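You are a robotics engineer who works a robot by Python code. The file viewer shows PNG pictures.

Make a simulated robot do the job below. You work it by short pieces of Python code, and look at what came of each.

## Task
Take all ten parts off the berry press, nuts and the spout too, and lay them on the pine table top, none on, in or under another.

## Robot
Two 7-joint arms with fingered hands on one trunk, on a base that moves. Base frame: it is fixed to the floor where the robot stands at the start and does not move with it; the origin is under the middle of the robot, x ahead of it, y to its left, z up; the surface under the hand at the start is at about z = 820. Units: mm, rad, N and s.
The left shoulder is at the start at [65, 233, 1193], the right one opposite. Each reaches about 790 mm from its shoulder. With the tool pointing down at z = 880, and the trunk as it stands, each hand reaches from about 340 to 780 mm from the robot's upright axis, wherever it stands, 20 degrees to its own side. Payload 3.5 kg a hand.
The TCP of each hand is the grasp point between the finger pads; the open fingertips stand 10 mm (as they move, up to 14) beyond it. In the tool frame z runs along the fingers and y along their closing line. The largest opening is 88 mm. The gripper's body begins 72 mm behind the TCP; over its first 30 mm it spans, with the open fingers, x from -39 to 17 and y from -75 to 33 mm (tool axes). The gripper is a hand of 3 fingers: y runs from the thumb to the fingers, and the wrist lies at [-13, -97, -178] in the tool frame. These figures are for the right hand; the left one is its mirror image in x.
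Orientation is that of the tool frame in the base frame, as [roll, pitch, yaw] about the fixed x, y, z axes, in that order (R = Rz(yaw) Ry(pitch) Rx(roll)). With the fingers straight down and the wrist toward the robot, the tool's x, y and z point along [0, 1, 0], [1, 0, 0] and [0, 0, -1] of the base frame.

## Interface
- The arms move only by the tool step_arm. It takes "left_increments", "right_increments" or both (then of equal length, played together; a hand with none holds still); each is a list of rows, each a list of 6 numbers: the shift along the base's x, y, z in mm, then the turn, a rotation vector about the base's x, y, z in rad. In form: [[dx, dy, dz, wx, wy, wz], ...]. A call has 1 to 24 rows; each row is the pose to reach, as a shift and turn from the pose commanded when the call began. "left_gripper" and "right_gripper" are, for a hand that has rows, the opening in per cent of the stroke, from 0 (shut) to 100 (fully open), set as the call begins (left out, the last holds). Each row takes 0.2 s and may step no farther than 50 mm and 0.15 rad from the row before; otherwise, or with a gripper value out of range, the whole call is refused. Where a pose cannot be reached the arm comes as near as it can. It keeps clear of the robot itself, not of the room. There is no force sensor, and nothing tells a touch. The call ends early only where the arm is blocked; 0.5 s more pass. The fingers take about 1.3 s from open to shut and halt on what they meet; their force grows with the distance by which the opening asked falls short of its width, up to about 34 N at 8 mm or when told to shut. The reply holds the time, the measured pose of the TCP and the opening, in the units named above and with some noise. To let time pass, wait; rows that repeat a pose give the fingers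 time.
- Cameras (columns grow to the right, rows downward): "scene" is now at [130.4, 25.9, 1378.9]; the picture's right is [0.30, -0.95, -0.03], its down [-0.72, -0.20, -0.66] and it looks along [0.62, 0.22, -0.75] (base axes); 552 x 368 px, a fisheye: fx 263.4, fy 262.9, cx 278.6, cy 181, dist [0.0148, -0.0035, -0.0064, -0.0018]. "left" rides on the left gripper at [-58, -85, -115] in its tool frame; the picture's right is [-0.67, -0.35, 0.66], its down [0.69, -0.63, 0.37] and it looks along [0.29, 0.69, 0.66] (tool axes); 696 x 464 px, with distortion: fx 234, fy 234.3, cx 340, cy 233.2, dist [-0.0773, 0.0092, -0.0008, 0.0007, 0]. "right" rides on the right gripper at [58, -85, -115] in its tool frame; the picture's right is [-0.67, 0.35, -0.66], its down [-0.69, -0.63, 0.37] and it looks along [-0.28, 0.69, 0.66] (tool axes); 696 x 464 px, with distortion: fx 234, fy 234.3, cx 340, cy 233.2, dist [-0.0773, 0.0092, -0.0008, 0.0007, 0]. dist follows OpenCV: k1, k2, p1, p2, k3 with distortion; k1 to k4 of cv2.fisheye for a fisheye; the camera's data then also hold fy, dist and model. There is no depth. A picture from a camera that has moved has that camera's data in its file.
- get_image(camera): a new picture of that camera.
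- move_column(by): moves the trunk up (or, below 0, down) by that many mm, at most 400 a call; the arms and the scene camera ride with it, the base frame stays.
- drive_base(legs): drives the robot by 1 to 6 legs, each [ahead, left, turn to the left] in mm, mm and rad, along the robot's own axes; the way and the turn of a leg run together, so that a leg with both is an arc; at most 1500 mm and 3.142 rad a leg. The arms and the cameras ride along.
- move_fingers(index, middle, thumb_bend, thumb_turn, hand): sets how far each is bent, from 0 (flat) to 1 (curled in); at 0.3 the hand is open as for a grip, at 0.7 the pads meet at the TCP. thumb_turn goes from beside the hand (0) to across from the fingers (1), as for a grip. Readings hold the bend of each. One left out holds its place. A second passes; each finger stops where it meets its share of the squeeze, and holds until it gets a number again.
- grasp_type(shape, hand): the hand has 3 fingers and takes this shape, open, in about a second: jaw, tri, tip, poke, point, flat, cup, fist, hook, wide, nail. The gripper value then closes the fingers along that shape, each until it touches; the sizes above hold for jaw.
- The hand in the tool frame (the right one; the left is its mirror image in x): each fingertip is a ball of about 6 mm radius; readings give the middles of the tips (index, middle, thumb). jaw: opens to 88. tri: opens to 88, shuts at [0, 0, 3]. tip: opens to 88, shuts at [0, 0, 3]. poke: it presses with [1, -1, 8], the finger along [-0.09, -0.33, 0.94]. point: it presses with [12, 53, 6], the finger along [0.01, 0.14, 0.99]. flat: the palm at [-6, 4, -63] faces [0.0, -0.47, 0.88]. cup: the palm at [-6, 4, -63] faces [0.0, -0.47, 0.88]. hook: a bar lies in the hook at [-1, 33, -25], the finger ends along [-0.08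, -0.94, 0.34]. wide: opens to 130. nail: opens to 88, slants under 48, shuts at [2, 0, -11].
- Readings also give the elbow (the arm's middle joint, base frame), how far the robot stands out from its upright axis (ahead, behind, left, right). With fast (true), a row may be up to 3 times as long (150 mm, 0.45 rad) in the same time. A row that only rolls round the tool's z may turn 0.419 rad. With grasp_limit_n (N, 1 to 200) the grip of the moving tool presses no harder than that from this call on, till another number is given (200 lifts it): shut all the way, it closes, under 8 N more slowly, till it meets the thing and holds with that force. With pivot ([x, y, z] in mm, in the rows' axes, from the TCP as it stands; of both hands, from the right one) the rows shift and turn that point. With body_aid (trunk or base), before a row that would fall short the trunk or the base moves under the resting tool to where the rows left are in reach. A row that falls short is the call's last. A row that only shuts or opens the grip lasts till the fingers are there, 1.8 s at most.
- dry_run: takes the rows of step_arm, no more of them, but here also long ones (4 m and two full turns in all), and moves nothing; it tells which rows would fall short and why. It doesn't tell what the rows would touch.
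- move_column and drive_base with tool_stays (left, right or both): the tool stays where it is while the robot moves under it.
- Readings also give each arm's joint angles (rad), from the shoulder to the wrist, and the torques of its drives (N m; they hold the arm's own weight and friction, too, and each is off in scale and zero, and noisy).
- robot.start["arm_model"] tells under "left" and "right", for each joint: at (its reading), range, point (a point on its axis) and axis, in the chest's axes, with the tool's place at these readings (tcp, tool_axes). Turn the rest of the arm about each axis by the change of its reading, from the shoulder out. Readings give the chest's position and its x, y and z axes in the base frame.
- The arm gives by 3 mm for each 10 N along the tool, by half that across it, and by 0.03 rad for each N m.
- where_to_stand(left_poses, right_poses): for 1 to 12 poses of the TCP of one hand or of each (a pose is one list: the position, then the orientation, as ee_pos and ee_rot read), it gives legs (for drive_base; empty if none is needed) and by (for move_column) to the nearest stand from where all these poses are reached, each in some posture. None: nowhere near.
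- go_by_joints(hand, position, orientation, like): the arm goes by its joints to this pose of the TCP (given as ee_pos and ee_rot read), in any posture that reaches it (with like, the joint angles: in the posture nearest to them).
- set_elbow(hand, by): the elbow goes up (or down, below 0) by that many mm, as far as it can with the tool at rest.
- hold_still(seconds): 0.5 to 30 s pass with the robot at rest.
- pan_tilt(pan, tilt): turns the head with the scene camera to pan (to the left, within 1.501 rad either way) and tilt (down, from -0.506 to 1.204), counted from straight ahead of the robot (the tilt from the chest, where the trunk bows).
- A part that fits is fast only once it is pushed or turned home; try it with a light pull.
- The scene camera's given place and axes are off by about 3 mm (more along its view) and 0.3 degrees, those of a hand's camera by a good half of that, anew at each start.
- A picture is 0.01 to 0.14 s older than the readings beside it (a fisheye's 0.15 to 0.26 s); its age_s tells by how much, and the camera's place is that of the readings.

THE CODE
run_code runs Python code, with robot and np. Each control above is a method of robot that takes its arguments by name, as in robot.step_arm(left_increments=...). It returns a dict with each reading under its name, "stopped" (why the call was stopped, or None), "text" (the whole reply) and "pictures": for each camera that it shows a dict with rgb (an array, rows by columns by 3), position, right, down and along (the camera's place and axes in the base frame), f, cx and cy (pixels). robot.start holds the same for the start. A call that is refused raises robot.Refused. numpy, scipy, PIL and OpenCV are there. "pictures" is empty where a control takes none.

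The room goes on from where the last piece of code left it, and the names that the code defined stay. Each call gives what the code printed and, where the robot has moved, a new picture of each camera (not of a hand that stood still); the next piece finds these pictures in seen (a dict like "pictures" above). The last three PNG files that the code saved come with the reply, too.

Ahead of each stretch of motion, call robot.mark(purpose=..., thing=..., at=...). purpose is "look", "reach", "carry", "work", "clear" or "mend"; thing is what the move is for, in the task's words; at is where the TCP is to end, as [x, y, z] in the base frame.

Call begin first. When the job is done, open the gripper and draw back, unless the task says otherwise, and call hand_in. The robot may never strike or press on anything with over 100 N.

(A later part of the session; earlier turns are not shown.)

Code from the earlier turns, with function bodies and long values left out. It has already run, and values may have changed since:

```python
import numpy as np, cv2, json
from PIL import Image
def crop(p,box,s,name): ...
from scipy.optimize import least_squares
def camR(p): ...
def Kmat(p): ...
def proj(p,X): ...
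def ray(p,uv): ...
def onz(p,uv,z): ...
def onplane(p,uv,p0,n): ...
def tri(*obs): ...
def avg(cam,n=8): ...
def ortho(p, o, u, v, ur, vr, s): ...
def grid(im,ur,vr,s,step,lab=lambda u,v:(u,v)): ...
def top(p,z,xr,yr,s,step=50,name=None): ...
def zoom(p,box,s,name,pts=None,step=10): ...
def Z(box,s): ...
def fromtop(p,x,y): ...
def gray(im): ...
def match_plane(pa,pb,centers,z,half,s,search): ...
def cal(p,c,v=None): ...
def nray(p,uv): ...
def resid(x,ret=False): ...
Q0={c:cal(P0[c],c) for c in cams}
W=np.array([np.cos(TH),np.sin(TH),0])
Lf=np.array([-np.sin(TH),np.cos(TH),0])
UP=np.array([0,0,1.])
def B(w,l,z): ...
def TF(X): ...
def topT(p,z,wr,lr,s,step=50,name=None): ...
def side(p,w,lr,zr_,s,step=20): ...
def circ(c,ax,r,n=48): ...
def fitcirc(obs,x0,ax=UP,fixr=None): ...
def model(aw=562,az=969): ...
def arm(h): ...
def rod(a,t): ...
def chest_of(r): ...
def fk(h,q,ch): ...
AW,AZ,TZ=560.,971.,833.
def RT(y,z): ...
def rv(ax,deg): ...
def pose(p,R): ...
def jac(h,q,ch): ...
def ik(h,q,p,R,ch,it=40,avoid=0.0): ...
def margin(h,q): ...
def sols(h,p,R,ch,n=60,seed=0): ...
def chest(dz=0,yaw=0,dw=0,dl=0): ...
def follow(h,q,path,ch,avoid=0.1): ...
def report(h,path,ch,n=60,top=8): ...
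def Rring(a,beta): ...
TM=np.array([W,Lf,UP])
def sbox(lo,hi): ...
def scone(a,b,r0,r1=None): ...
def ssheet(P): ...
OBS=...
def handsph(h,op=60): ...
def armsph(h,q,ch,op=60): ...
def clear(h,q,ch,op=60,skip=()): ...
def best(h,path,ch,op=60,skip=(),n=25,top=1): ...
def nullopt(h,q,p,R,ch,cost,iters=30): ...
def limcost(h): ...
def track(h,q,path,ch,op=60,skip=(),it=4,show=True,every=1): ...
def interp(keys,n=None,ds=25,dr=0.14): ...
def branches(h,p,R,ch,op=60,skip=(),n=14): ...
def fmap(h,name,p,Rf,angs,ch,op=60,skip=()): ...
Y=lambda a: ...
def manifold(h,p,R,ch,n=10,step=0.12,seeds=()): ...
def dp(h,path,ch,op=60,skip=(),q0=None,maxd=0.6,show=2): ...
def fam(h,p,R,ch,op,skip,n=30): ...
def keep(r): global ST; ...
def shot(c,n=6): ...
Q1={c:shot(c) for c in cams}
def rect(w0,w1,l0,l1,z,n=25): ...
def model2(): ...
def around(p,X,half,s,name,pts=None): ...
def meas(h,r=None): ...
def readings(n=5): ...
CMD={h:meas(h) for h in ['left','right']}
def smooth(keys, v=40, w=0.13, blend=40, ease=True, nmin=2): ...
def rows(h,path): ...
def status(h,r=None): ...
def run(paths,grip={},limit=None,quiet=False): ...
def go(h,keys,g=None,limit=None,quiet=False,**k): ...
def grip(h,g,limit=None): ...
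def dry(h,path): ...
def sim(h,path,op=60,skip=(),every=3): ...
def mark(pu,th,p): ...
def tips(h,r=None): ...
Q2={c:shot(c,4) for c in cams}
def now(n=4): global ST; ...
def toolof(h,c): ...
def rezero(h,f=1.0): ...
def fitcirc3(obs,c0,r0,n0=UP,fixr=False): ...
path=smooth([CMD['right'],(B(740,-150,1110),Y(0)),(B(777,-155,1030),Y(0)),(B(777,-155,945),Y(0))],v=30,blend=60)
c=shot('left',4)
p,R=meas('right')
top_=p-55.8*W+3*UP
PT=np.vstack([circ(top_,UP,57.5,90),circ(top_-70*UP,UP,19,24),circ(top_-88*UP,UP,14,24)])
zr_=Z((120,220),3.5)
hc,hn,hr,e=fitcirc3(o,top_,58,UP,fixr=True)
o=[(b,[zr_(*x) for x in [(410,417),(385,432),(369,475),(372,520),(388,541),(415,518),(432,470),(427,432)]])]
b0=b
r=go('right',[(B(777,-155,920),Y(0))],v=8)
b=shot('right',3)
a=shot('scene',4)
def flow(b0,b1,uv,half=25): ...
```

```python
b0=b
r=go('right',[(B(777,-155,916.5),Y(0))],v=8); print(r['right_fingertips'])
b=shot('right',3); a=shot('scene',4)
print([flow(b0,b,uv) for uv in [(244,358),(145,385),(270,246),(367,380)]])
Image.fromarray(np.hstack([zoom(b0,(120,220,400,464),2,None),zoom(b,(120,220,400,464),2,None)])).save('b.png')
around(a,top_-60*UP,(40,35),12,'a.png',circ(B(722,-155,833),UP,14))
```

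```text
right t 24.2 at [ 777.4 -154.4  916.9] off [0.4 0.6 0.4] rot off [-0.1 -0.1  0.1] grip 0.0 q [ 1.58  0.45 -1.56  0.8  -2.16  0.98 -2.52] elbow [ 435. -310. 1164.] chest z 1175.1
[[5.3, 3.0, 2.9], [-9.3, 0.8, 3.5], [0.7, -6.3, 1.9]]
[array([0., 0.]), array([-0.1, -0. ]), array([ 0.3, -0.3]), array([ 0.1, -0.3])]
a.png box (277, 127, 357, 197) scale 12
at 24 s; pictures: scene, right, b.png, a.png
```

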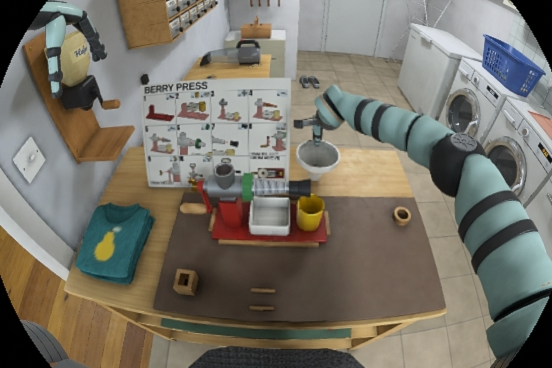

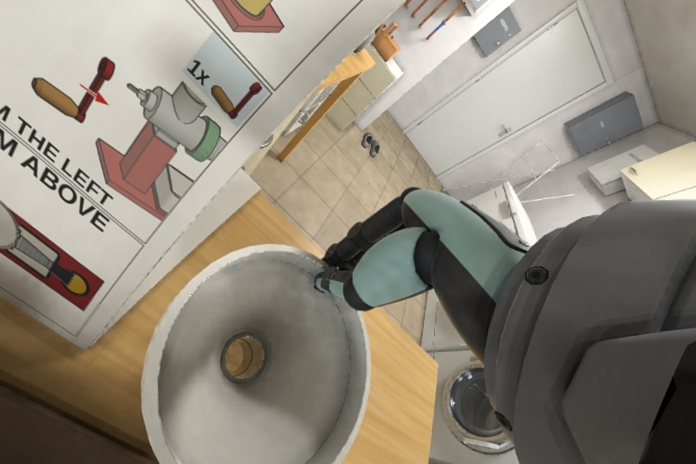

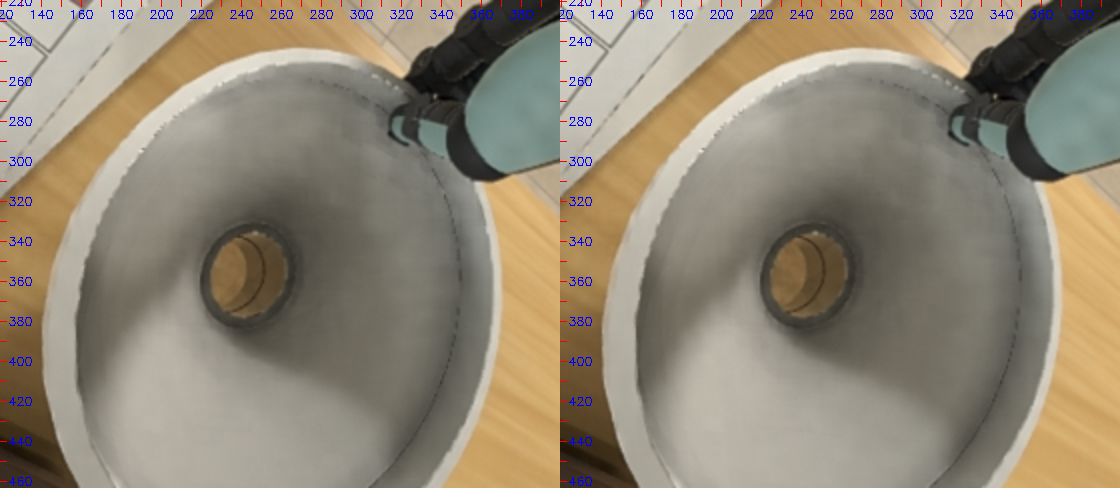

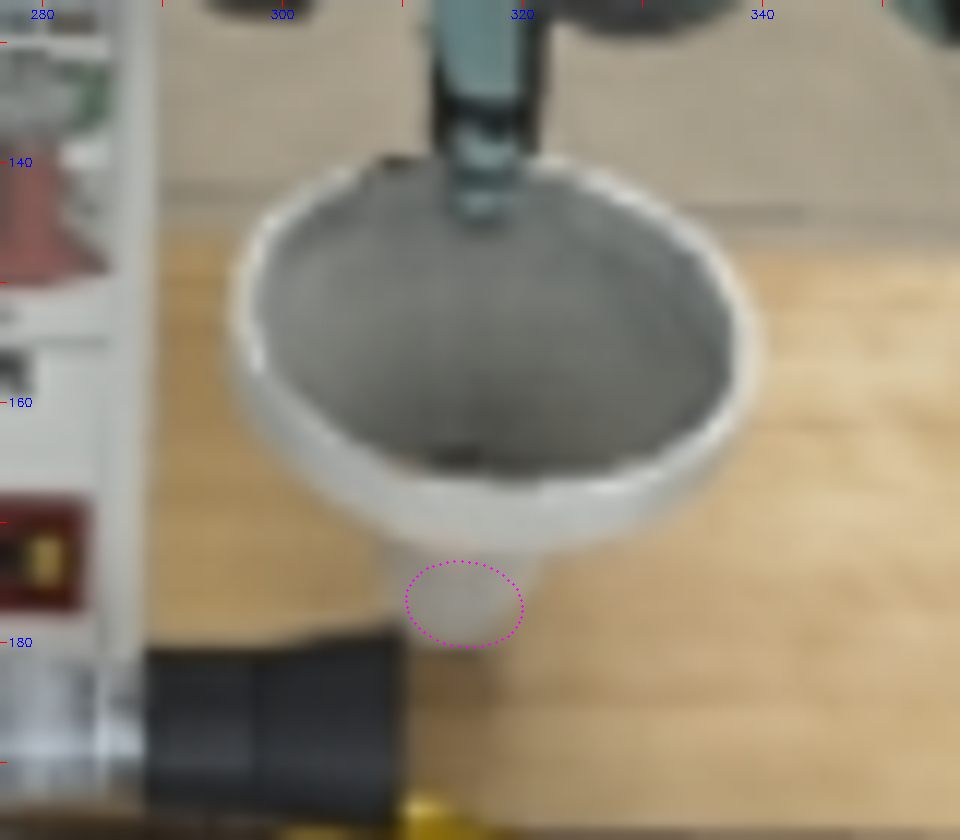

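```python
def zscan(pa,pb,c,half,zs,s=1.5,sig=(1.2,6)):
    out=[]
    for z in zs:
        o=B(c[0],c[1],z); f=lambda I:cv2.GaussianBlur(I,(0,0),sig[0]*s)-cv2.GaussianBlur(I,(0,0),sig[1]*s)
        A=f(gray(ortho(pa,o,-Lf,-W,(-half[1],half[1]),(-half[0],half[0]),s))); Bq=f(gray(ortho(pb,o,-Lf,-W,(-half[1],half[1]),(-half[0],half[0]),s)))
        out.append(np.corrcoef(A.ravel(),Bq.ravel())[0,1])
    return np.round(out,2)
ims=[topT(p,833,(620,860),(-260,-20),2.3,20) for p in (b,Q1['right'],Q1['left'],Q2['right'])]
Image.fromarray(np.vstack([np.hstack(ims[:2]),np.hstack(ims[2:])])).save('a.png')
zoom(b,(0,150,260,464),3.5,'b.png')
```

```text
at 24 s; pictures: a.png, b.png
```

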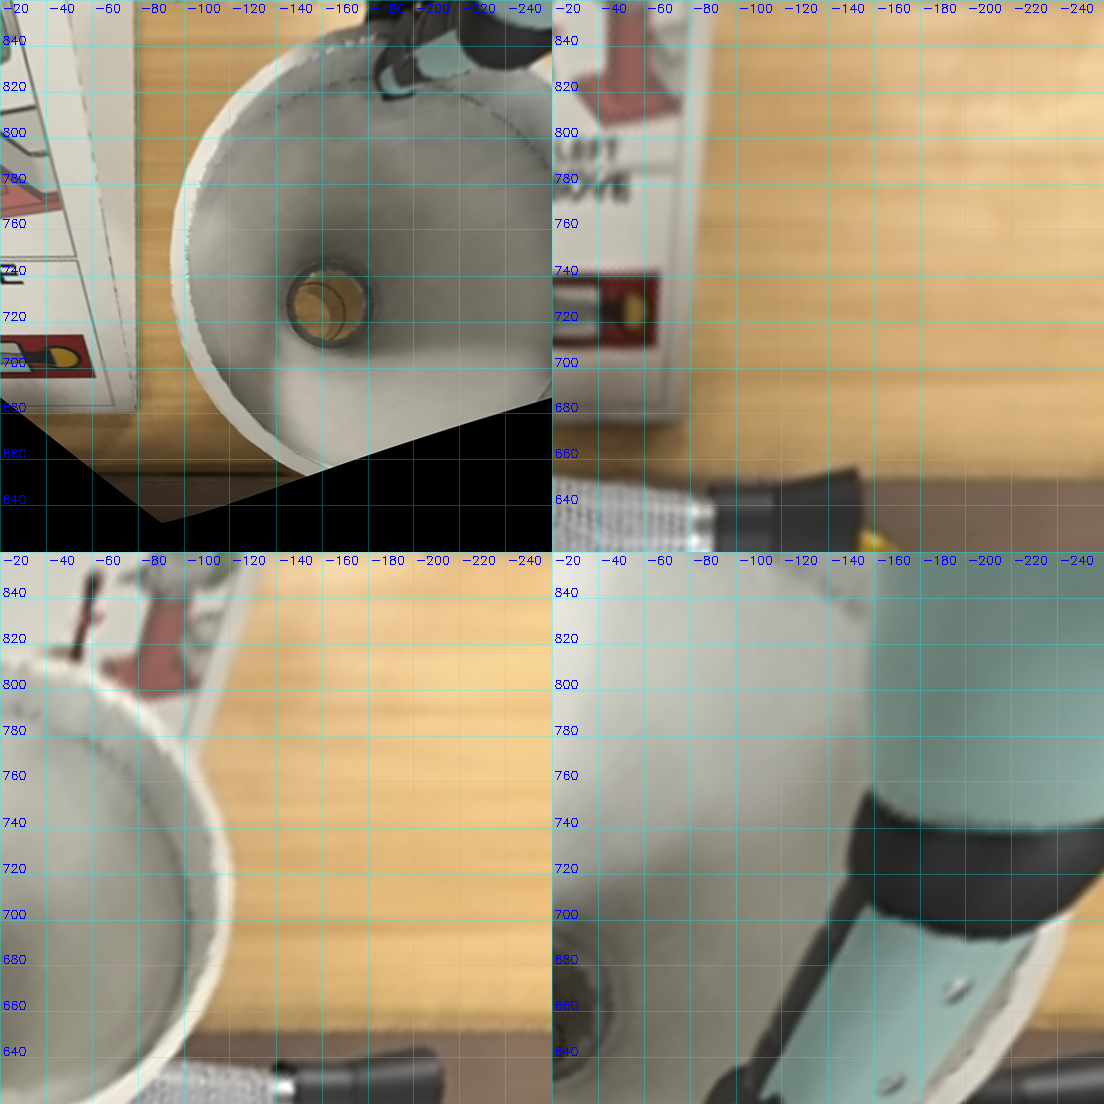

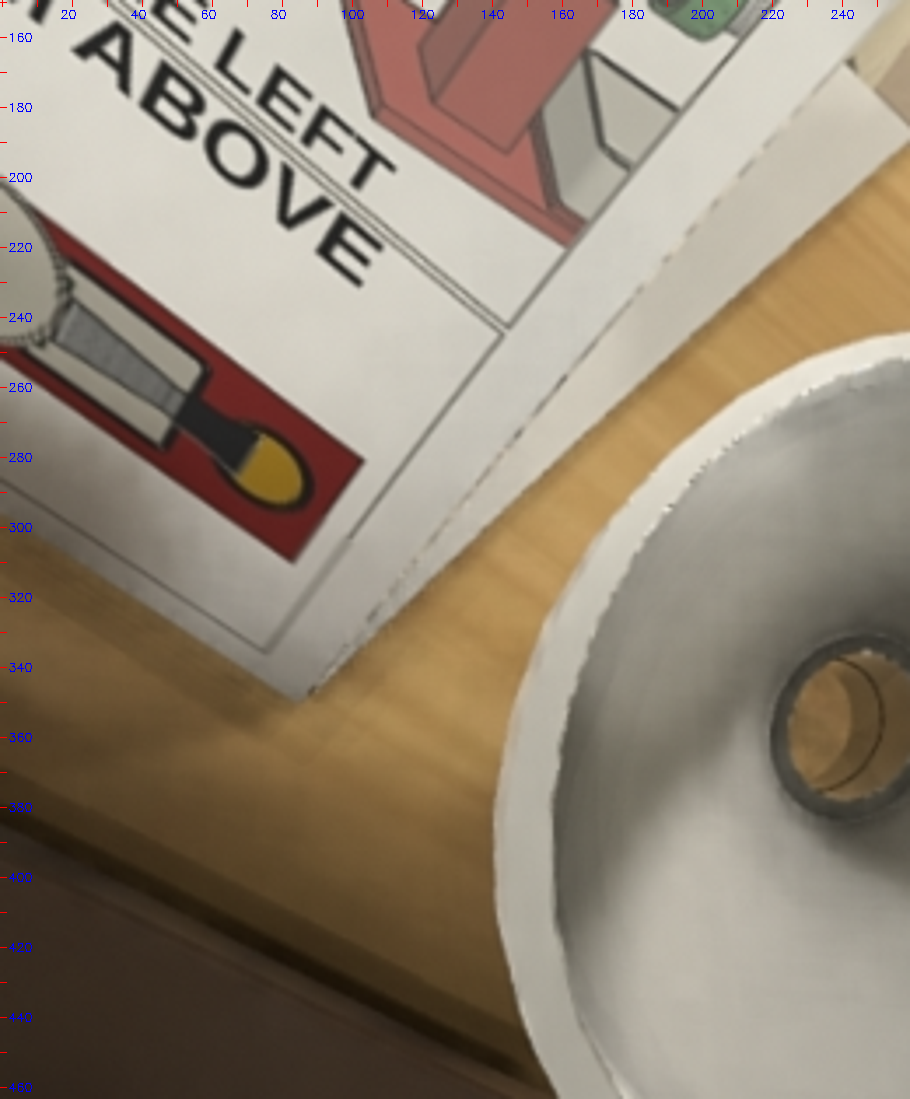

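```python
zn=Z((0,150),3.5); z1=Z((91,99),5)
for nm,pa,ua in [('Q1r',Q1['right'],z1(826,728))]:
    X,e=tri((b,zn(303,703)),(pa,ua)); print(nm,TF(X),e)
zs=np.arange(815,840,2); print(zs)
print(zscan(Q1['left'],Q1['right'],(740,-260),(70,50),zs))
print(zscan(Q0['left'],Q1['right'],(740,-260),(70,50),zs))
print(zscan(Q1['left'],Q2['right'],(500,250),(120,18),zs))
print(zscan(b,Q1['right'],(720,-87),(35,5),zs,2,(1,5)))
print(zscan(b,Q0['right'],(720,-87),(35,5),zs,2,(1,5)))
print(zscan(b,Q0['left'],(700,-105),(25,5),zs,2,(1,5)))
# table back edge / corner
ims=[topT(p,826,(640,880),(-470,-230),2.3,20) for p in (Q0['left'],Q1['left'],Q1['right'],Q1['scene'])]
Image.fromarray(np.vstack([np.hstack(ims[:2]),np.hstack(ims[2:])])).save('a.png')
around(Q1['scene'],B(320,215,830),(30,20),14,'b.png')
around(Q1['left'],B(330,215,830),(35,30),12,'c.png')
```

```text
Q1r [681.5 -77.3 829.5] [2.8, 0.7]
[815 817 819 821 823 825 827 829 831 833 835 837 839]
[0.85 0.87 0.88 0.89 0.89 0.89 0.89 0.89 0.88 0.86 0.84 0.82 0.79]
[0.91 0.92 0.93 0.93 0.93 0.93 0.92 0.92 0.91 0.9  0.89 0.88 0.86]
[0.17 0.17 0.17 0.17 0.17 0.17 0.17 0.16 0.15 0.14 0.13 0.11 0.1 ]
[0.43 0.59 0.74 0.81 0.77 0.62 0.43 0.24 0.12 0.06 0.06 0.1  0.15]
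[0.28 0.45 0.51 0.48 0.43 0.38 0.37 0.36 0.39 0.49 0.61 0.71 0.74]
[ 0.03  0.05  0.05  0.03 -0.02 -0.07 -0.1  -0.12 -0.11 -0.09 -0.06 -0.02
  0.01]
b.png box (122, 288, 182, 328) scale 14
c.png box (502, 372, 572, 432) scale 12
at 24 s; pictures: a.png, b.png, c.png
```

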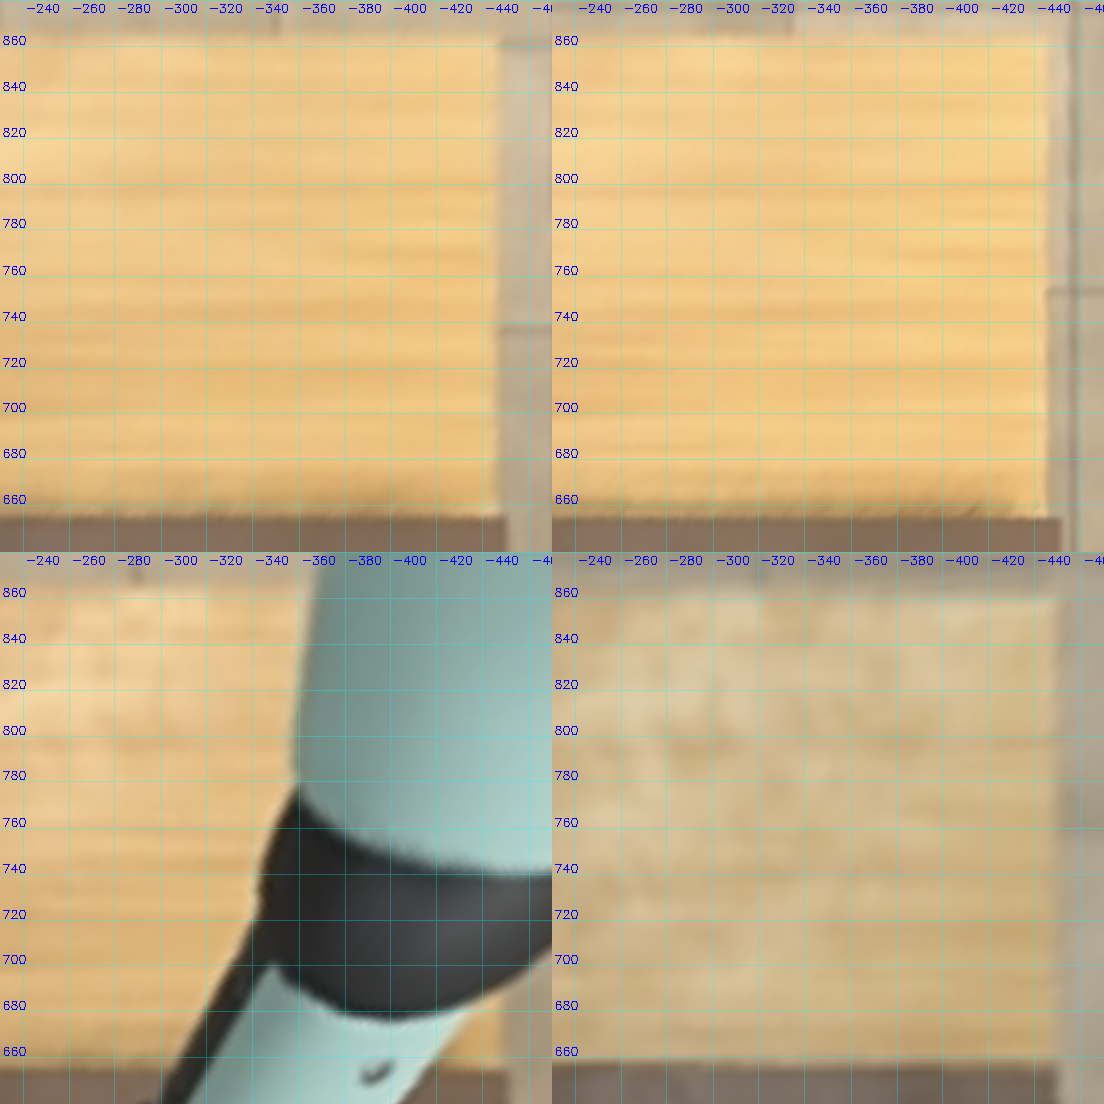

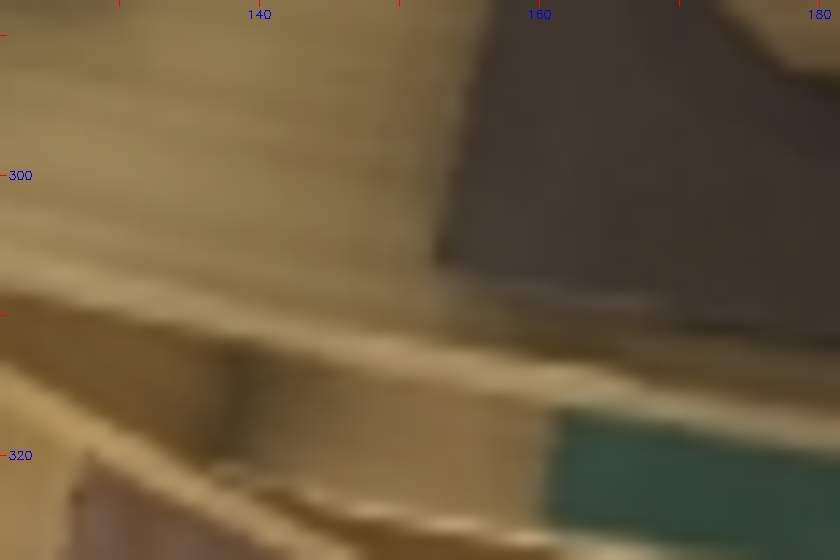

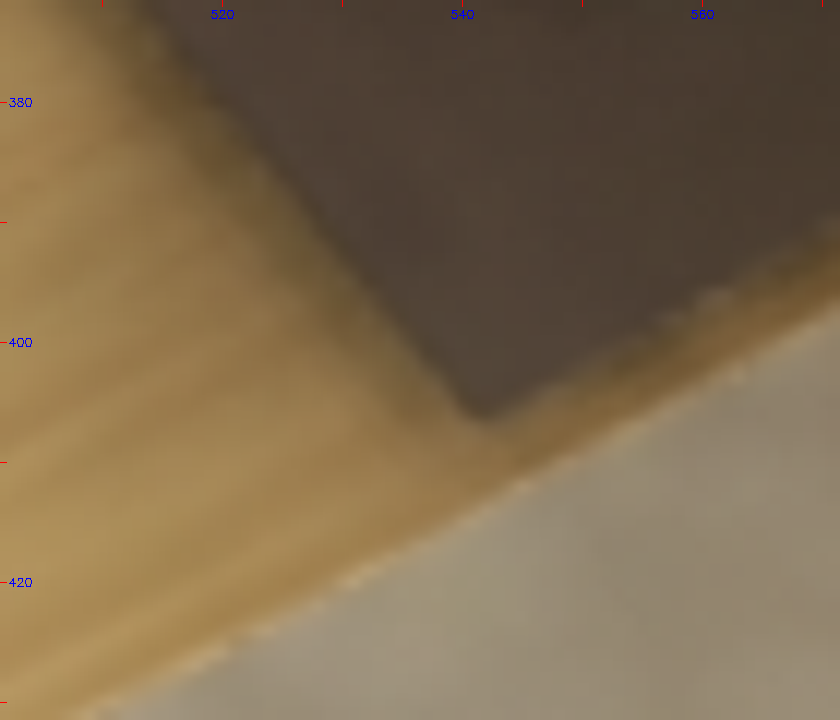

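```python
PZ=822.
OBS['table']=lambda P:np.minimum(sbox([313,-445,0],[862,497,PZ])(P),sbox([320,-445,800],[652,215,833])(P))
b0=b
r=go('right',[(B(777,-155,907),Y(0))],v=5); print(r['right_fingertips'])
b=shot('right',3); a=shot('scene',4)
print([flow(b0,b,uv) for uv in [(244,358),(145,385),(270,246),(367,380)]])
Image.fromarray(np.hstack([zoom(b0,(120,220,400,464),2,None),zoom(b,(120,220,400,464),2,None)])).save('b.png')
around(a,top_-60*UP,(40,35),12,'a.png',circ(B(722,-155,PZ),UP,14))
```

```text
right t 25.3 at [ 777.5 -154.   907. ] off [0.5 1.  0. ] rot off [-0.1 -0.   0.1] grip 0.0 q [ 1.57  0.44 -1.56  0.78 -2.17  0.96 -2.51] elbow [ 434. -308. 1157.] chest z 1175.1
[[5.4, 2.6, 3.0], [-8.3, 1.3, 3.1], [2.0, -5.9, 2.4]]
[array([-5.1, -3.4]), array([-15.5,   5.2]), array([11.8, -9.6]), array([-4.5, -7.5])]
a.png box (277, 127, 357, 197) scale 12
at 25 s; pictures: scene, right, b.png, a.png
```

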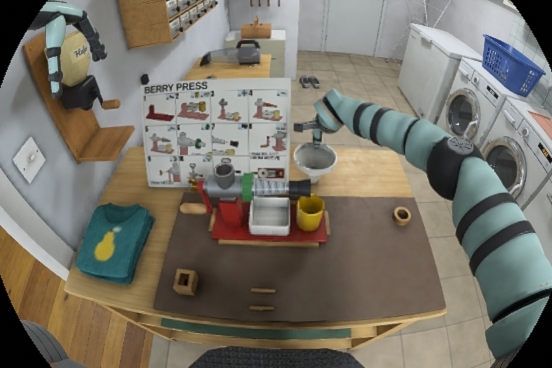

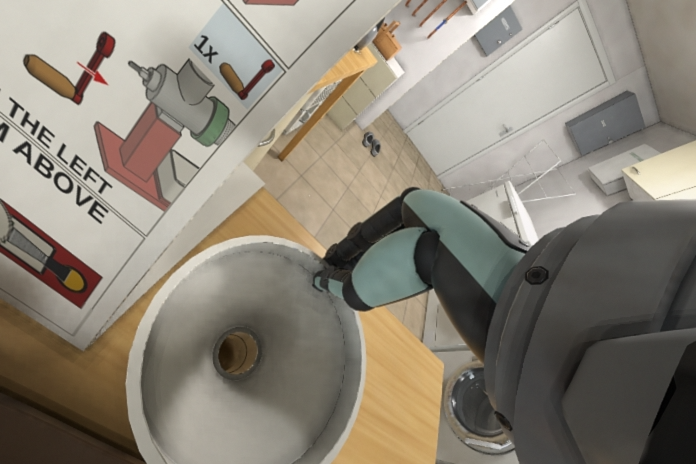

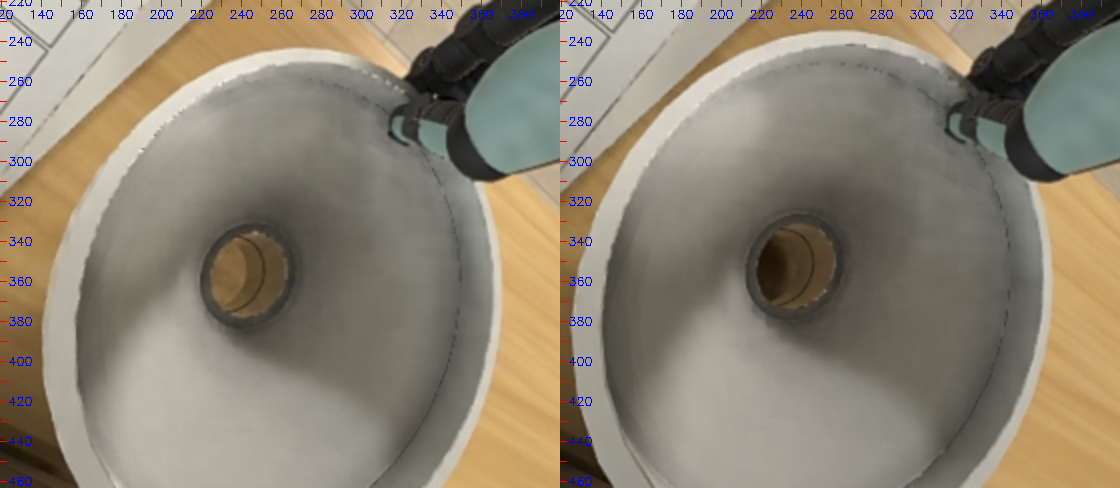

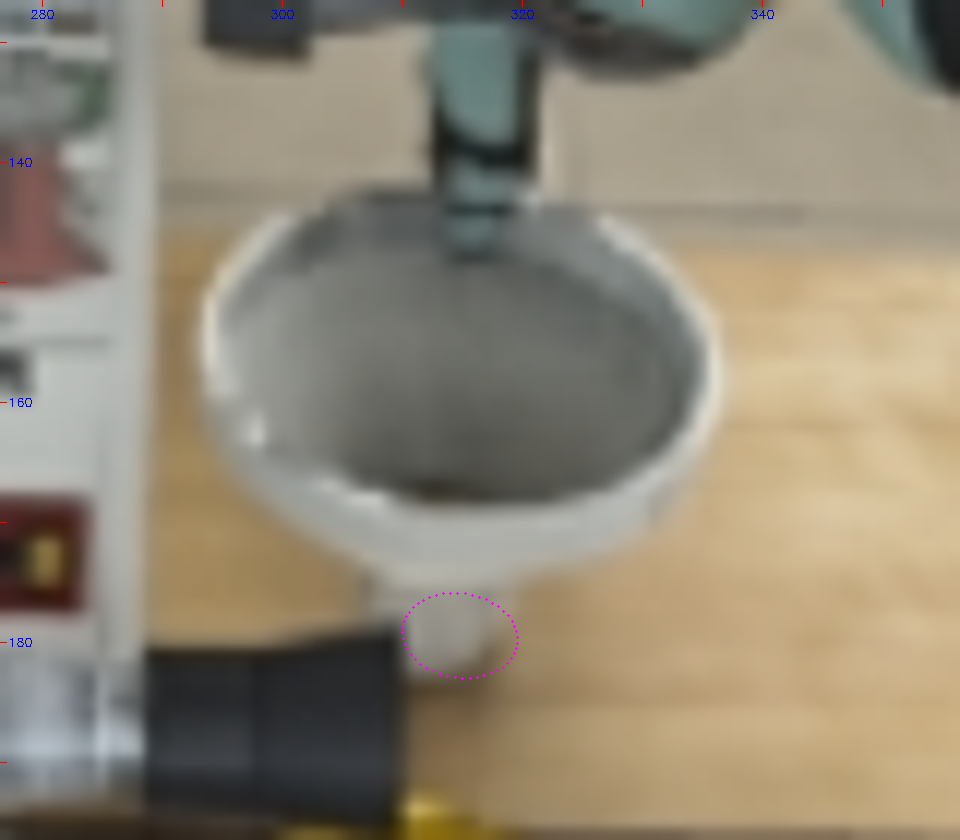

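```python
def edgefit(p,c,n,r,search=5,N=90,mask=None):
    # strongest radial edge near a projected circle
    C=proj(p,circ(c,n,r,N)); G=cv2.GaussianBlur(p['rgb'].astype(np.float32),(0,0),0.7); out=[]
    for i in range(N):
        t=C[(i+1)%N]-C[i-1]; t/=np.linalg.norm(t); nn=np.array([t[1],-t[0]]); s=np.arange(-search,search+.01,.25); pp=(C[i]+s[:,None]*nn).astype(np.float32)
        if pp.min()<2 or pp[:,0].max()>G.shape[1]-3 or pp[:,1].max()>G.shape[0]-3: continue
        if mask is not None and not mask(C[i]): continue
        v=cv2.remap(G,pp[:,0][None],pp[:,1][None],cv2.INTER_LINEAR)[0]; g=np.linalg.norm(np.gradient(v,axis=0),axis=1); j=g.argmax()
        if g[j]>2 and 0<j<len(s)-1: out.append(pp[j])
    return out
zq=Z((120,220),2)
rimpts=[zq(x-560,y) for x,y in [(840,31),(760,45),(680,100),(620,175),(583,260),(573,340),(585,420),(900,42),(950,66),(1035,195),(1050,270),(1040,360),(1005,440)]]
hc,hn,hr,e=fitcirc3([(b,rimpts)],B(721,-148,912),58,UP,fixr=True); print(TF(hc),TM@hn,e)
zs_=Z((277,127),12)
sc=[zs_(*x) for x in [(200,330),(235,250),(290,210),(610,210),(690,280),(722,370),(680,455),(580,505),(470,520),(340,500),(230,420)]]
hc2,hn2,hr,e=fitcirc3([(a,sc)],hc,58,UP,fixr=True); print(TF(hc2),TM@hn2,e)
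print('spigot',TF(onz(b,zq(778-560,268),PZ)))
zoom(b,(100,210,400,464),3.5,'b.png',np.vstack([circ(hc,hn,58,90),circ(hc-90*hn,hn,11),circ(hc-16*hn,hn,55,90),circ(hc-58*hn,hn,13)]))
```

```text
[ 723.3 -146.8  914.4] [ 0.00924854 -0.01486369  0.99984676] 0.6783989747675342
[ 726.6 -146.1  914. ] [0.01003971 0.04749637 0.99882095] 0.14777909744586068
spigot [ 723.9 -152.   822. ]
at 25 s; pictures: b.png
```

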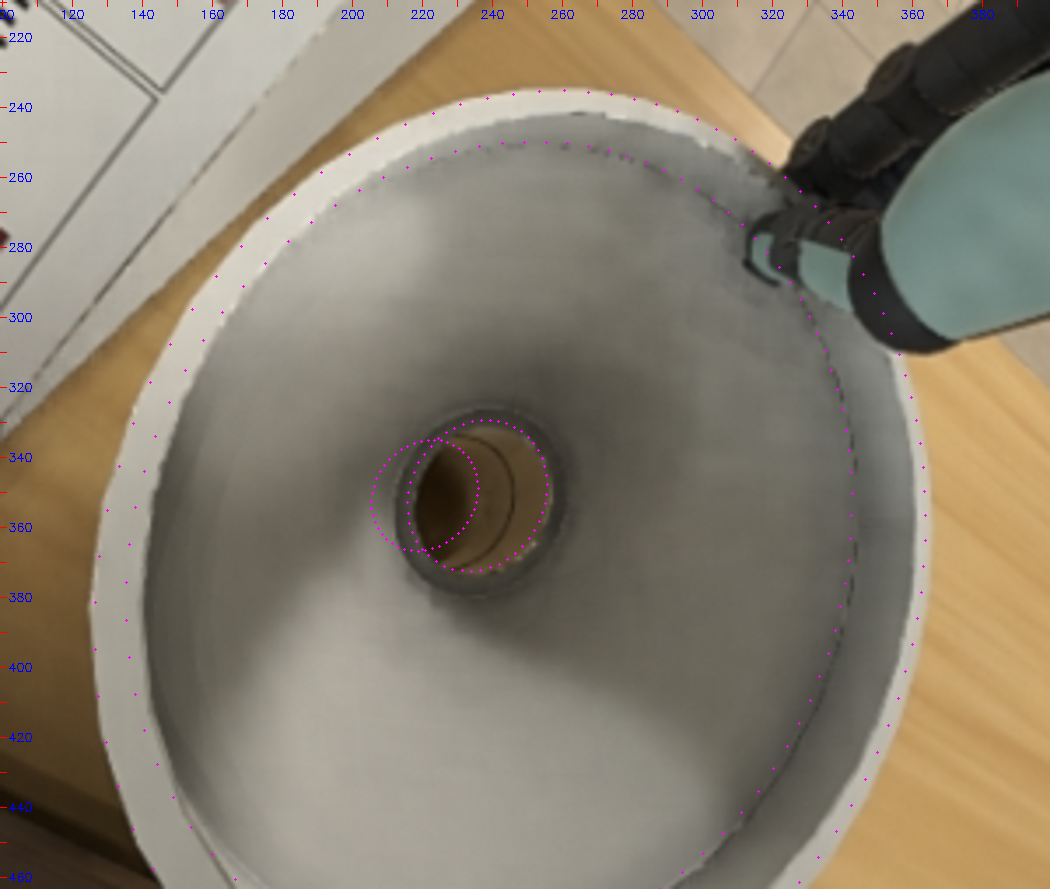

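```python
def hop(w,l): return lambda P:np.minimum.reduce([scone([w,l,852],[w,l,898],20,58)(P),scone([w,l,898],[w,l,914],58)(P),scone([w,l,822],[w,l,852],19)(P)])
OBS['hopper']=hop(723.5,-147)
Rs=Rring(-50,90)
path=smooth([CMD['right'],(B(775,-155,975),Y(0)),(B(640,-190,1000),Rring(-40,50)),(B(562,-185,975),Rs),(B(AW,-150,AZ),Rs)],v=35,blend=40)
sim('right',path+interp([path[-1],(B(AW,-111,AZ),Rs)]),56,('spout',),2); dry('right',path)
mark('clear','hopper',B(775,-155,975))
grip('right',24)
a=shot('scene',2); around(a,top_-60*UP,(40,35),8,'a.png')
```

```text
[ 776. -155.  924.] [ 1.59  0.44 -1.56  0.77 -2.14  0.98 -2.54] m0.46  [ 436. -307. 1166.] [(1, 'hopper', 10), (63, 'sheet', 4)]
[ 762. -158.  977.] [ 1.67  0.56 -1.53  0.91 -2.04  1.09 -2.57] m0.44  [ 435. -334. 1201.] [(53, 'hopper', 5), (72, 'sheet', 0)]
[ 730. -167.  983.] [ 1.62  0.69 -1.45  1.03 -1.88  1.15 -2.56] m0.44  [ 427. -373. 1201.] [(50, 'hopper', 5), (81, 'sheet', 0)]
[ 699. -175.  989.] [ 1.55  0.8  -1.36  1.13 -1.73  1.19 -2.54] m0.46  [ 415. -409. 1193.] [(49, 'hopper', 5), (92, 'sheet', 0)]
[ 667. -183.  995.] [ 1.46  0.9  -1.27  1.22 -1.57  1.22 -2.52] m0.49  [ 399. -443. 1179.] [(50, 'hopper', 5), (108, 'cup', 10)]
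[ 636. -189.  998.] [ 1.32  0.99 -1.17  1.34 -1.42  1.19 -2.43] m0.57  [ 376. -476. 1160.] [(54, 'hopper', 5), (96, 'cup', 5)]
[ 608. -188.  990.] [ 1.13  1.1  -1.06  1.57 -1.34  0.95 -2.17] m0.83  [ 340. -512. 1135.] [(56, 'hopper', 6), (69, 'cup', 5)]
[ 580. -186.  981.] [ 0.94  1.17 -0.99  1.77 -1.28  0.67 -1.92] m0.74  [ 303. -538. 1114.] [(45, 'cup', 5), (65, 'hopper', 7)]
[ 561. -160.  972.] [ 0.89  1.18 -1.06  1.91 -1.38  0.39 -1.58] m0.61  [ 296. -540. 1105.] [(17, 'cup', 5), (63, 'hopper', 2)]
[ 560. -130.  971.] [ 1.    1.13 -1.18  1.92 -1.56  0.31 -1.32] m0.59  [ 317. -527. 1112.] [(7, 'cup', 6), (37, 'screen', 0)]
[ 560. -111.  971.] [ 1.06  1.09 -1.24  1.92 -1.73  0.28 -1.11] m0.59  [ 330. -516. 1115.] [(2, 'cup', 7), (22, 'screen', 10)]
least (1, 'hopper', 10)
every row is in reach
right 
right t 26.9 at [ 777.5 -153.8  907.3] off [0.5 1.2 0.3] rot off [-0.1 -0.   0.1] grip 30.6 q [ 1.57  0.44 -1.56  0.78 -2.16  0.96 -2.52] elbow [ 432. -306. 1160.] chest z 1175.1
a.png box (277, 127, 357, 197) scale 8
at 27 s; pictures: scene, right, a.png
```

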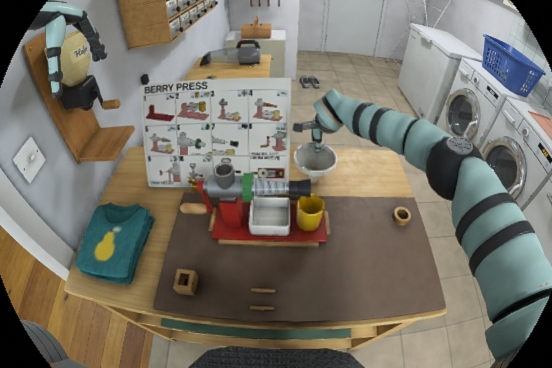

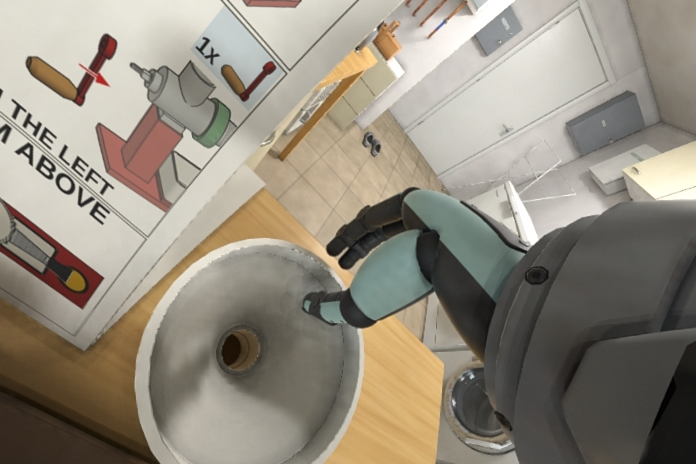

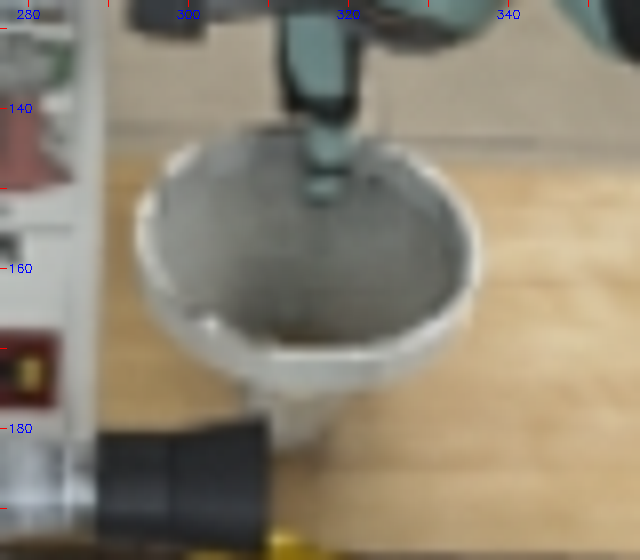

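```python
print(ST['right_fingertips'])
ch=chest_of(ST)
for a_,be in [(-50,90),(-50,75),(-50,65),(-40,70),(-60,65),(-30,60)]:
    Rs=Rring(a_,be); pg=B(AW,-104,AZ)-Rs@np.array([-1.5,0,7])
    path=smooth([CMD['right'],(B(775,-155,975),Y(0)),(B(640,-190,1000),Rring(a_*.8,be*.55)),(pg-75*Lf,Rs),(pg,Rs)],v=35,blend=40)
    Q,E=follow('right',np.array(ST['right_joint angles']),path,ch); print(a_,be,Q[-1].round(2),np.abs(Q[:,5]).min().round(2),clear('right',Q[-1],ch,52,('spout',))[:2])
```

```text
[[5.3, 21.2, 3.6], [-9.4, 21.0, 3.7], [0.1, -22.0, 2.6]]
-50 90 [ 1.06  1.09 -1.25  1.92 -1.72  0.28 -1.12] 0.28 [(4, 'cup', 7), (21, 'screen', 10)]
-50 75 [ 1.11  1.05 -1.16  1.8  -1.49  0.64 -1.65] 0.64 [(10, 'cup', 7), (20, 'screen', 0)]
-50 65 [ 1.2   1.01 -1.18  1.72 -1.47  0.85 -1.84] 0.85 [(15, 'cup', 6), (19, 'screen', 0)]
-40 70 [ 1.13  1.06 -1.18  1.84 -1.61  0.59 -1.68] 0.59 [(19, 'cup', 6), (19, 'screen', 0)]
-60 65 [ 1.22  0.96 -1.18  1.62 -1.37  1.01 -1.89] 0.98 [(8, 'cup', 7), (19, 'screen', 0)]
-30 60 [ 1.2   1.06 -1.22  1.87 -1.79  0.64 -1.71] 0.64 [(19, 'screen', 0), (27, 'cup', 5)]
at 27 s; pictures: none, as the robot has not moved
```

```python
TIPC=np.array([-1.5,0,3.3])
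def tcp_for(X,R,h='right'): return X-R@(TIPC*([1,1,1] if h=='right' else [-1,1,1]))
Rs=Rring(-40,72); pg=tcp_for(B(AW,-104,AZ),Rs)
path=smooth([CMD['right'],(B(777,-155,972),Y(0)),(B(660,-195,1000),Rring(-32,40)),(pg-80*Lf+3*UP,Rs),(pg-35*Lf,Rs)],v=35,blend=36)
print([TF(p) for p,R in path[:3]])
mark('reach','spout',pg)
r=run({'right':path},{'right':42})
a=shot('scene',4); b=shot('right',4); c=shot('left',4)
PT=np.vstack([model2()[:-90-48-200-100],tips('right')])
around(b,B(560,-90,971),(110,110),4.5,'b.png',PT)
around(c,B(560,-110,971),(60,60),8,'c.png',PT)
around(a,B(560,-110,971),(60,50),8,'a.png',PT)
```

```text
[array([ 777. , -155. ,  923.6]), array([ 776.5, -155.2,  956.9]), array([ 763.2, -159.7,  975.3])]
right t 31.1 at [ 563.1 -143.3  973.1] off [ 1.5 -1.6  0.2] rot off [-0.1 -0.2  0.1] grip 53.0 q [ 0.97  1.11 -1.    1.86 -1.6   0.66 -1.78] elbow [ 320. -525. 1107.] chest z 1173.9
b.png box (166, 173, 386, 393) scale 4.5
c.png box (522, 95, 642, 215) scale 8
a.png box (245, 137, 365, 237) scale 8
at 31 s; pictures: scene, right, b.png, c.png, a.png
```

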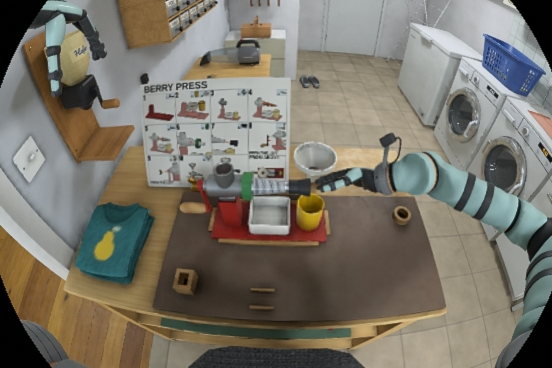

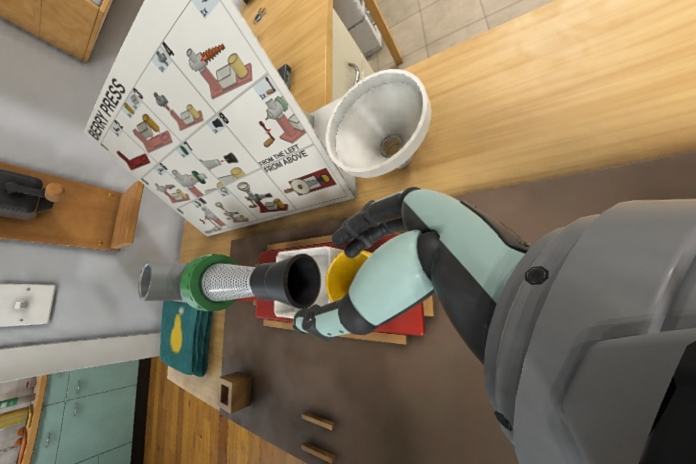

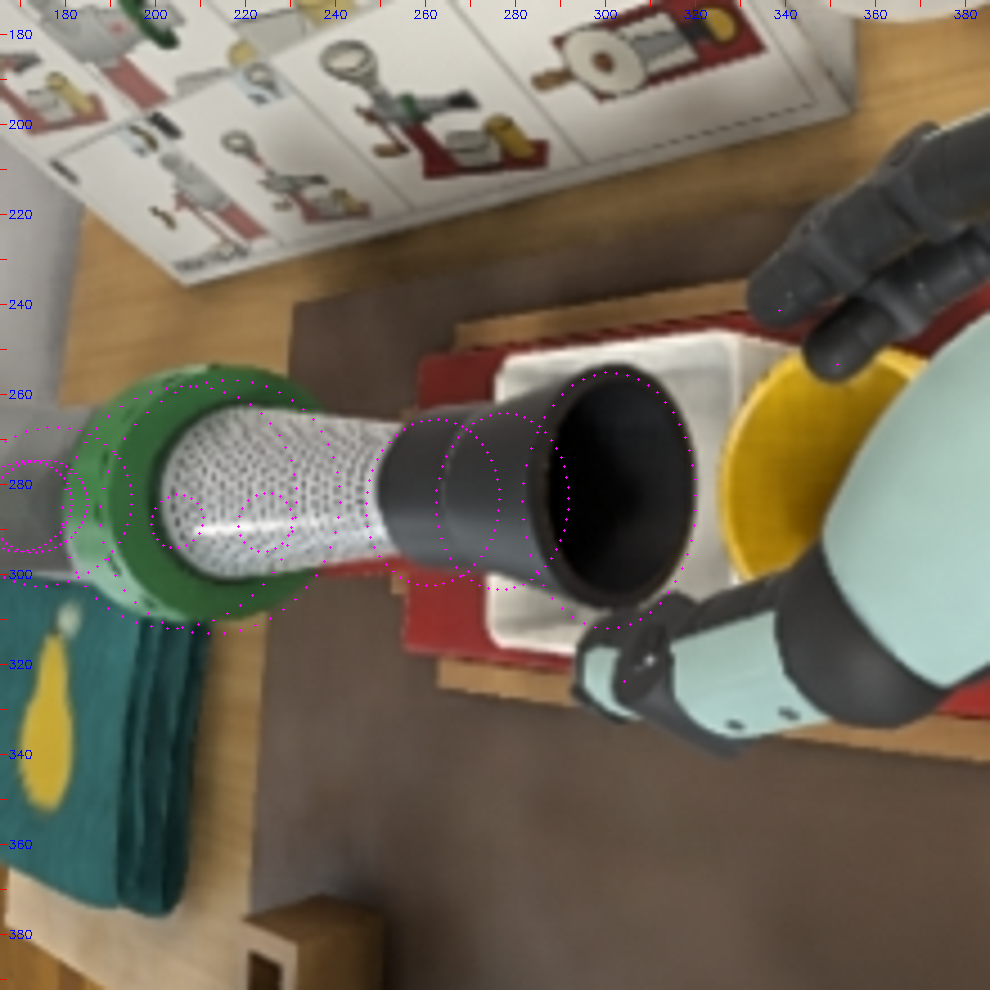

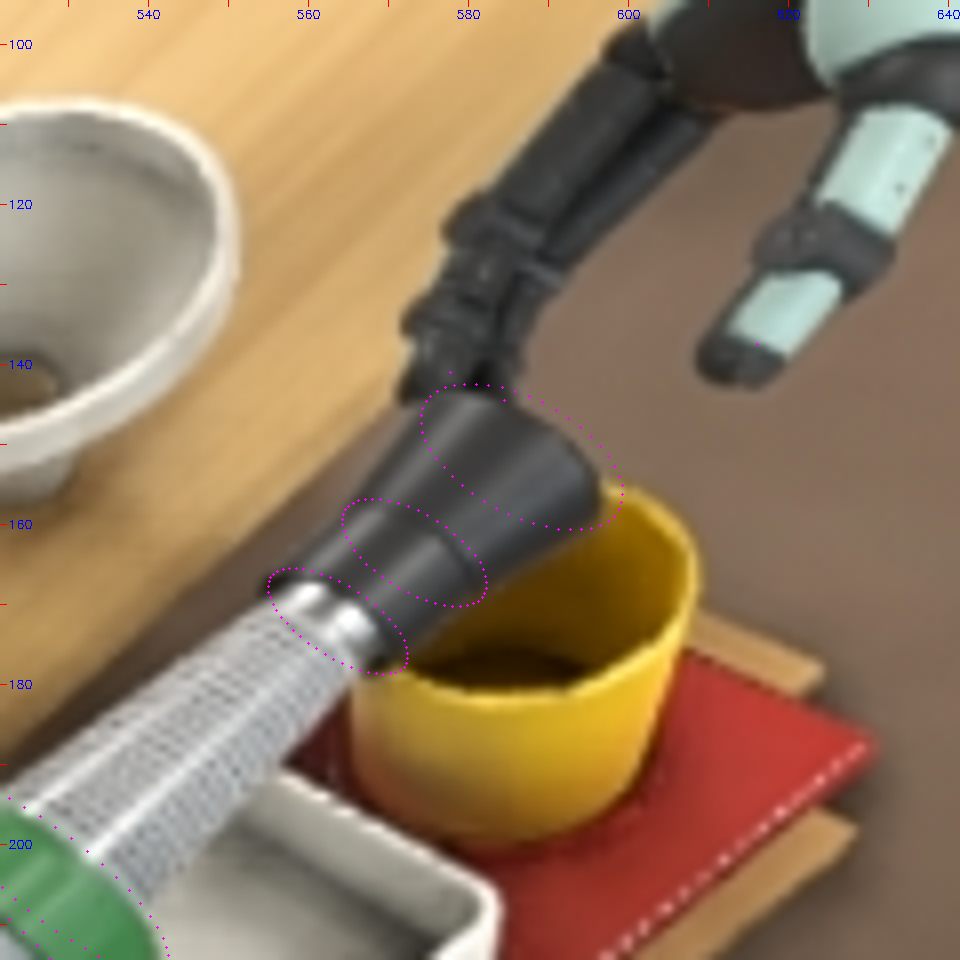

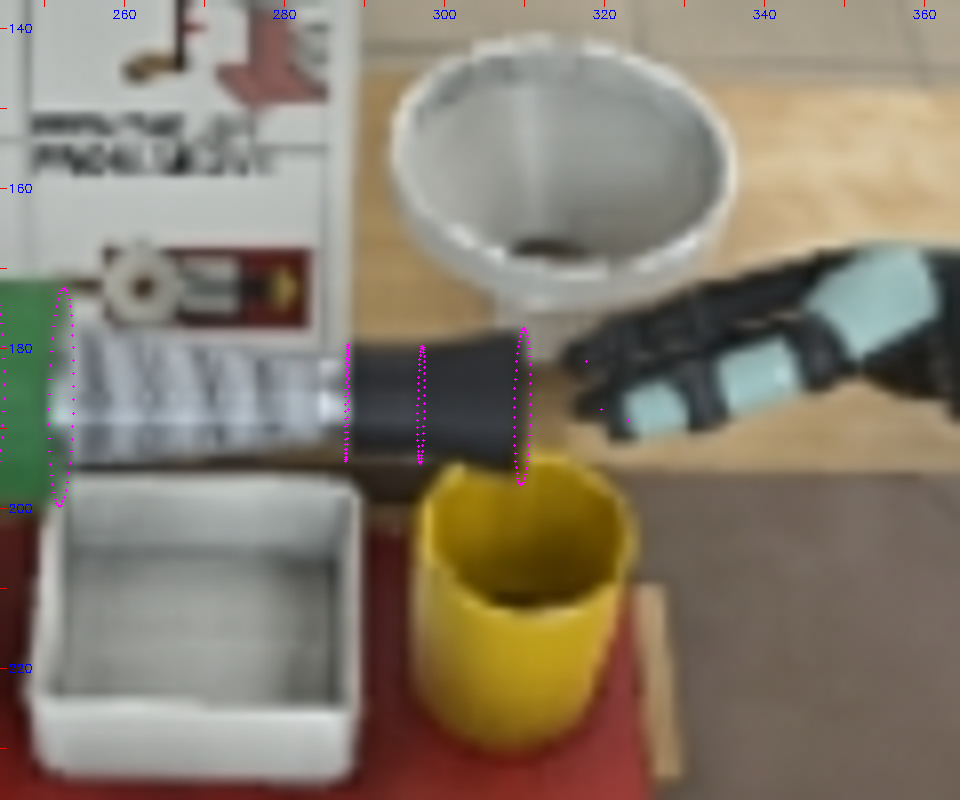

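```python
zb=Z((166,173),4.5); zc=Z((522,95),8); za=Z((245,137),8)
endp=[zb(*x) for x in [(618,365),(575,383),(545,430),(535,490),(548,555),(580,597),(615,610),(660,590),(688,540),(696,480),(685,420),(655,378)]]
for l in (-116,-118):
  def f(x): return [np.linalg.norm(onplane(b,uv,B(0,l,0),Lf)-B(x[0],l,x[1]))-x[2] for uv in endp]
  s=least_squares(f,[560,971,19]); print(l,s.x.round(1),np.std(s.fun))
ringp=[zb(*x) for x in [(225,373),(170,388),(125,440),(107,500),(120,560),(160,605),(220,618),(280,602),(310,575),(300,395)]]
holep=[zb(*x) for x in [(230,398),(185,415),(152,470),(155,530),(190,575),(235,586)]]
for l in (0,1.5):
  for pp in (ringp,holep):
    def f(x): return [np.linalg.norm(onplane(b,uv,B(0,l,0),Lf)-B(x[0],l,x[1]))-x[2] for uv in pp]
    s=least_squares(f,[560,971,19]); print(l,s.x.round(1),np.std(s.fun))
print(tri((b,zb(618,487)),(a,za(527,400))), TF(tri((b,zb(618,487)),(a,za(527,400)))[0]))
zoom(b,(165,240,265,320),11,'b.png')
```

```text
-116 [562.2 967.4  19.5] 0.21874699388867272
-118 [562.1 969.6  19.2] 0.21507414693884735
0 [562.3 970.2  27.6] 0.2401433421267762
0 [563.3 968.3  21.3] 0.22685907878911407
1.5 [562.4 969.4  27.8] 0.24167541721971486
1.5 [563.3 967.5  21.4] 0.22830640246316963
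(array([572.9,  35.3, 971.9]), [0.3, 0.1]) [ 561.5 -119.2  971.9]
at 31 s; pictures: b.png
```

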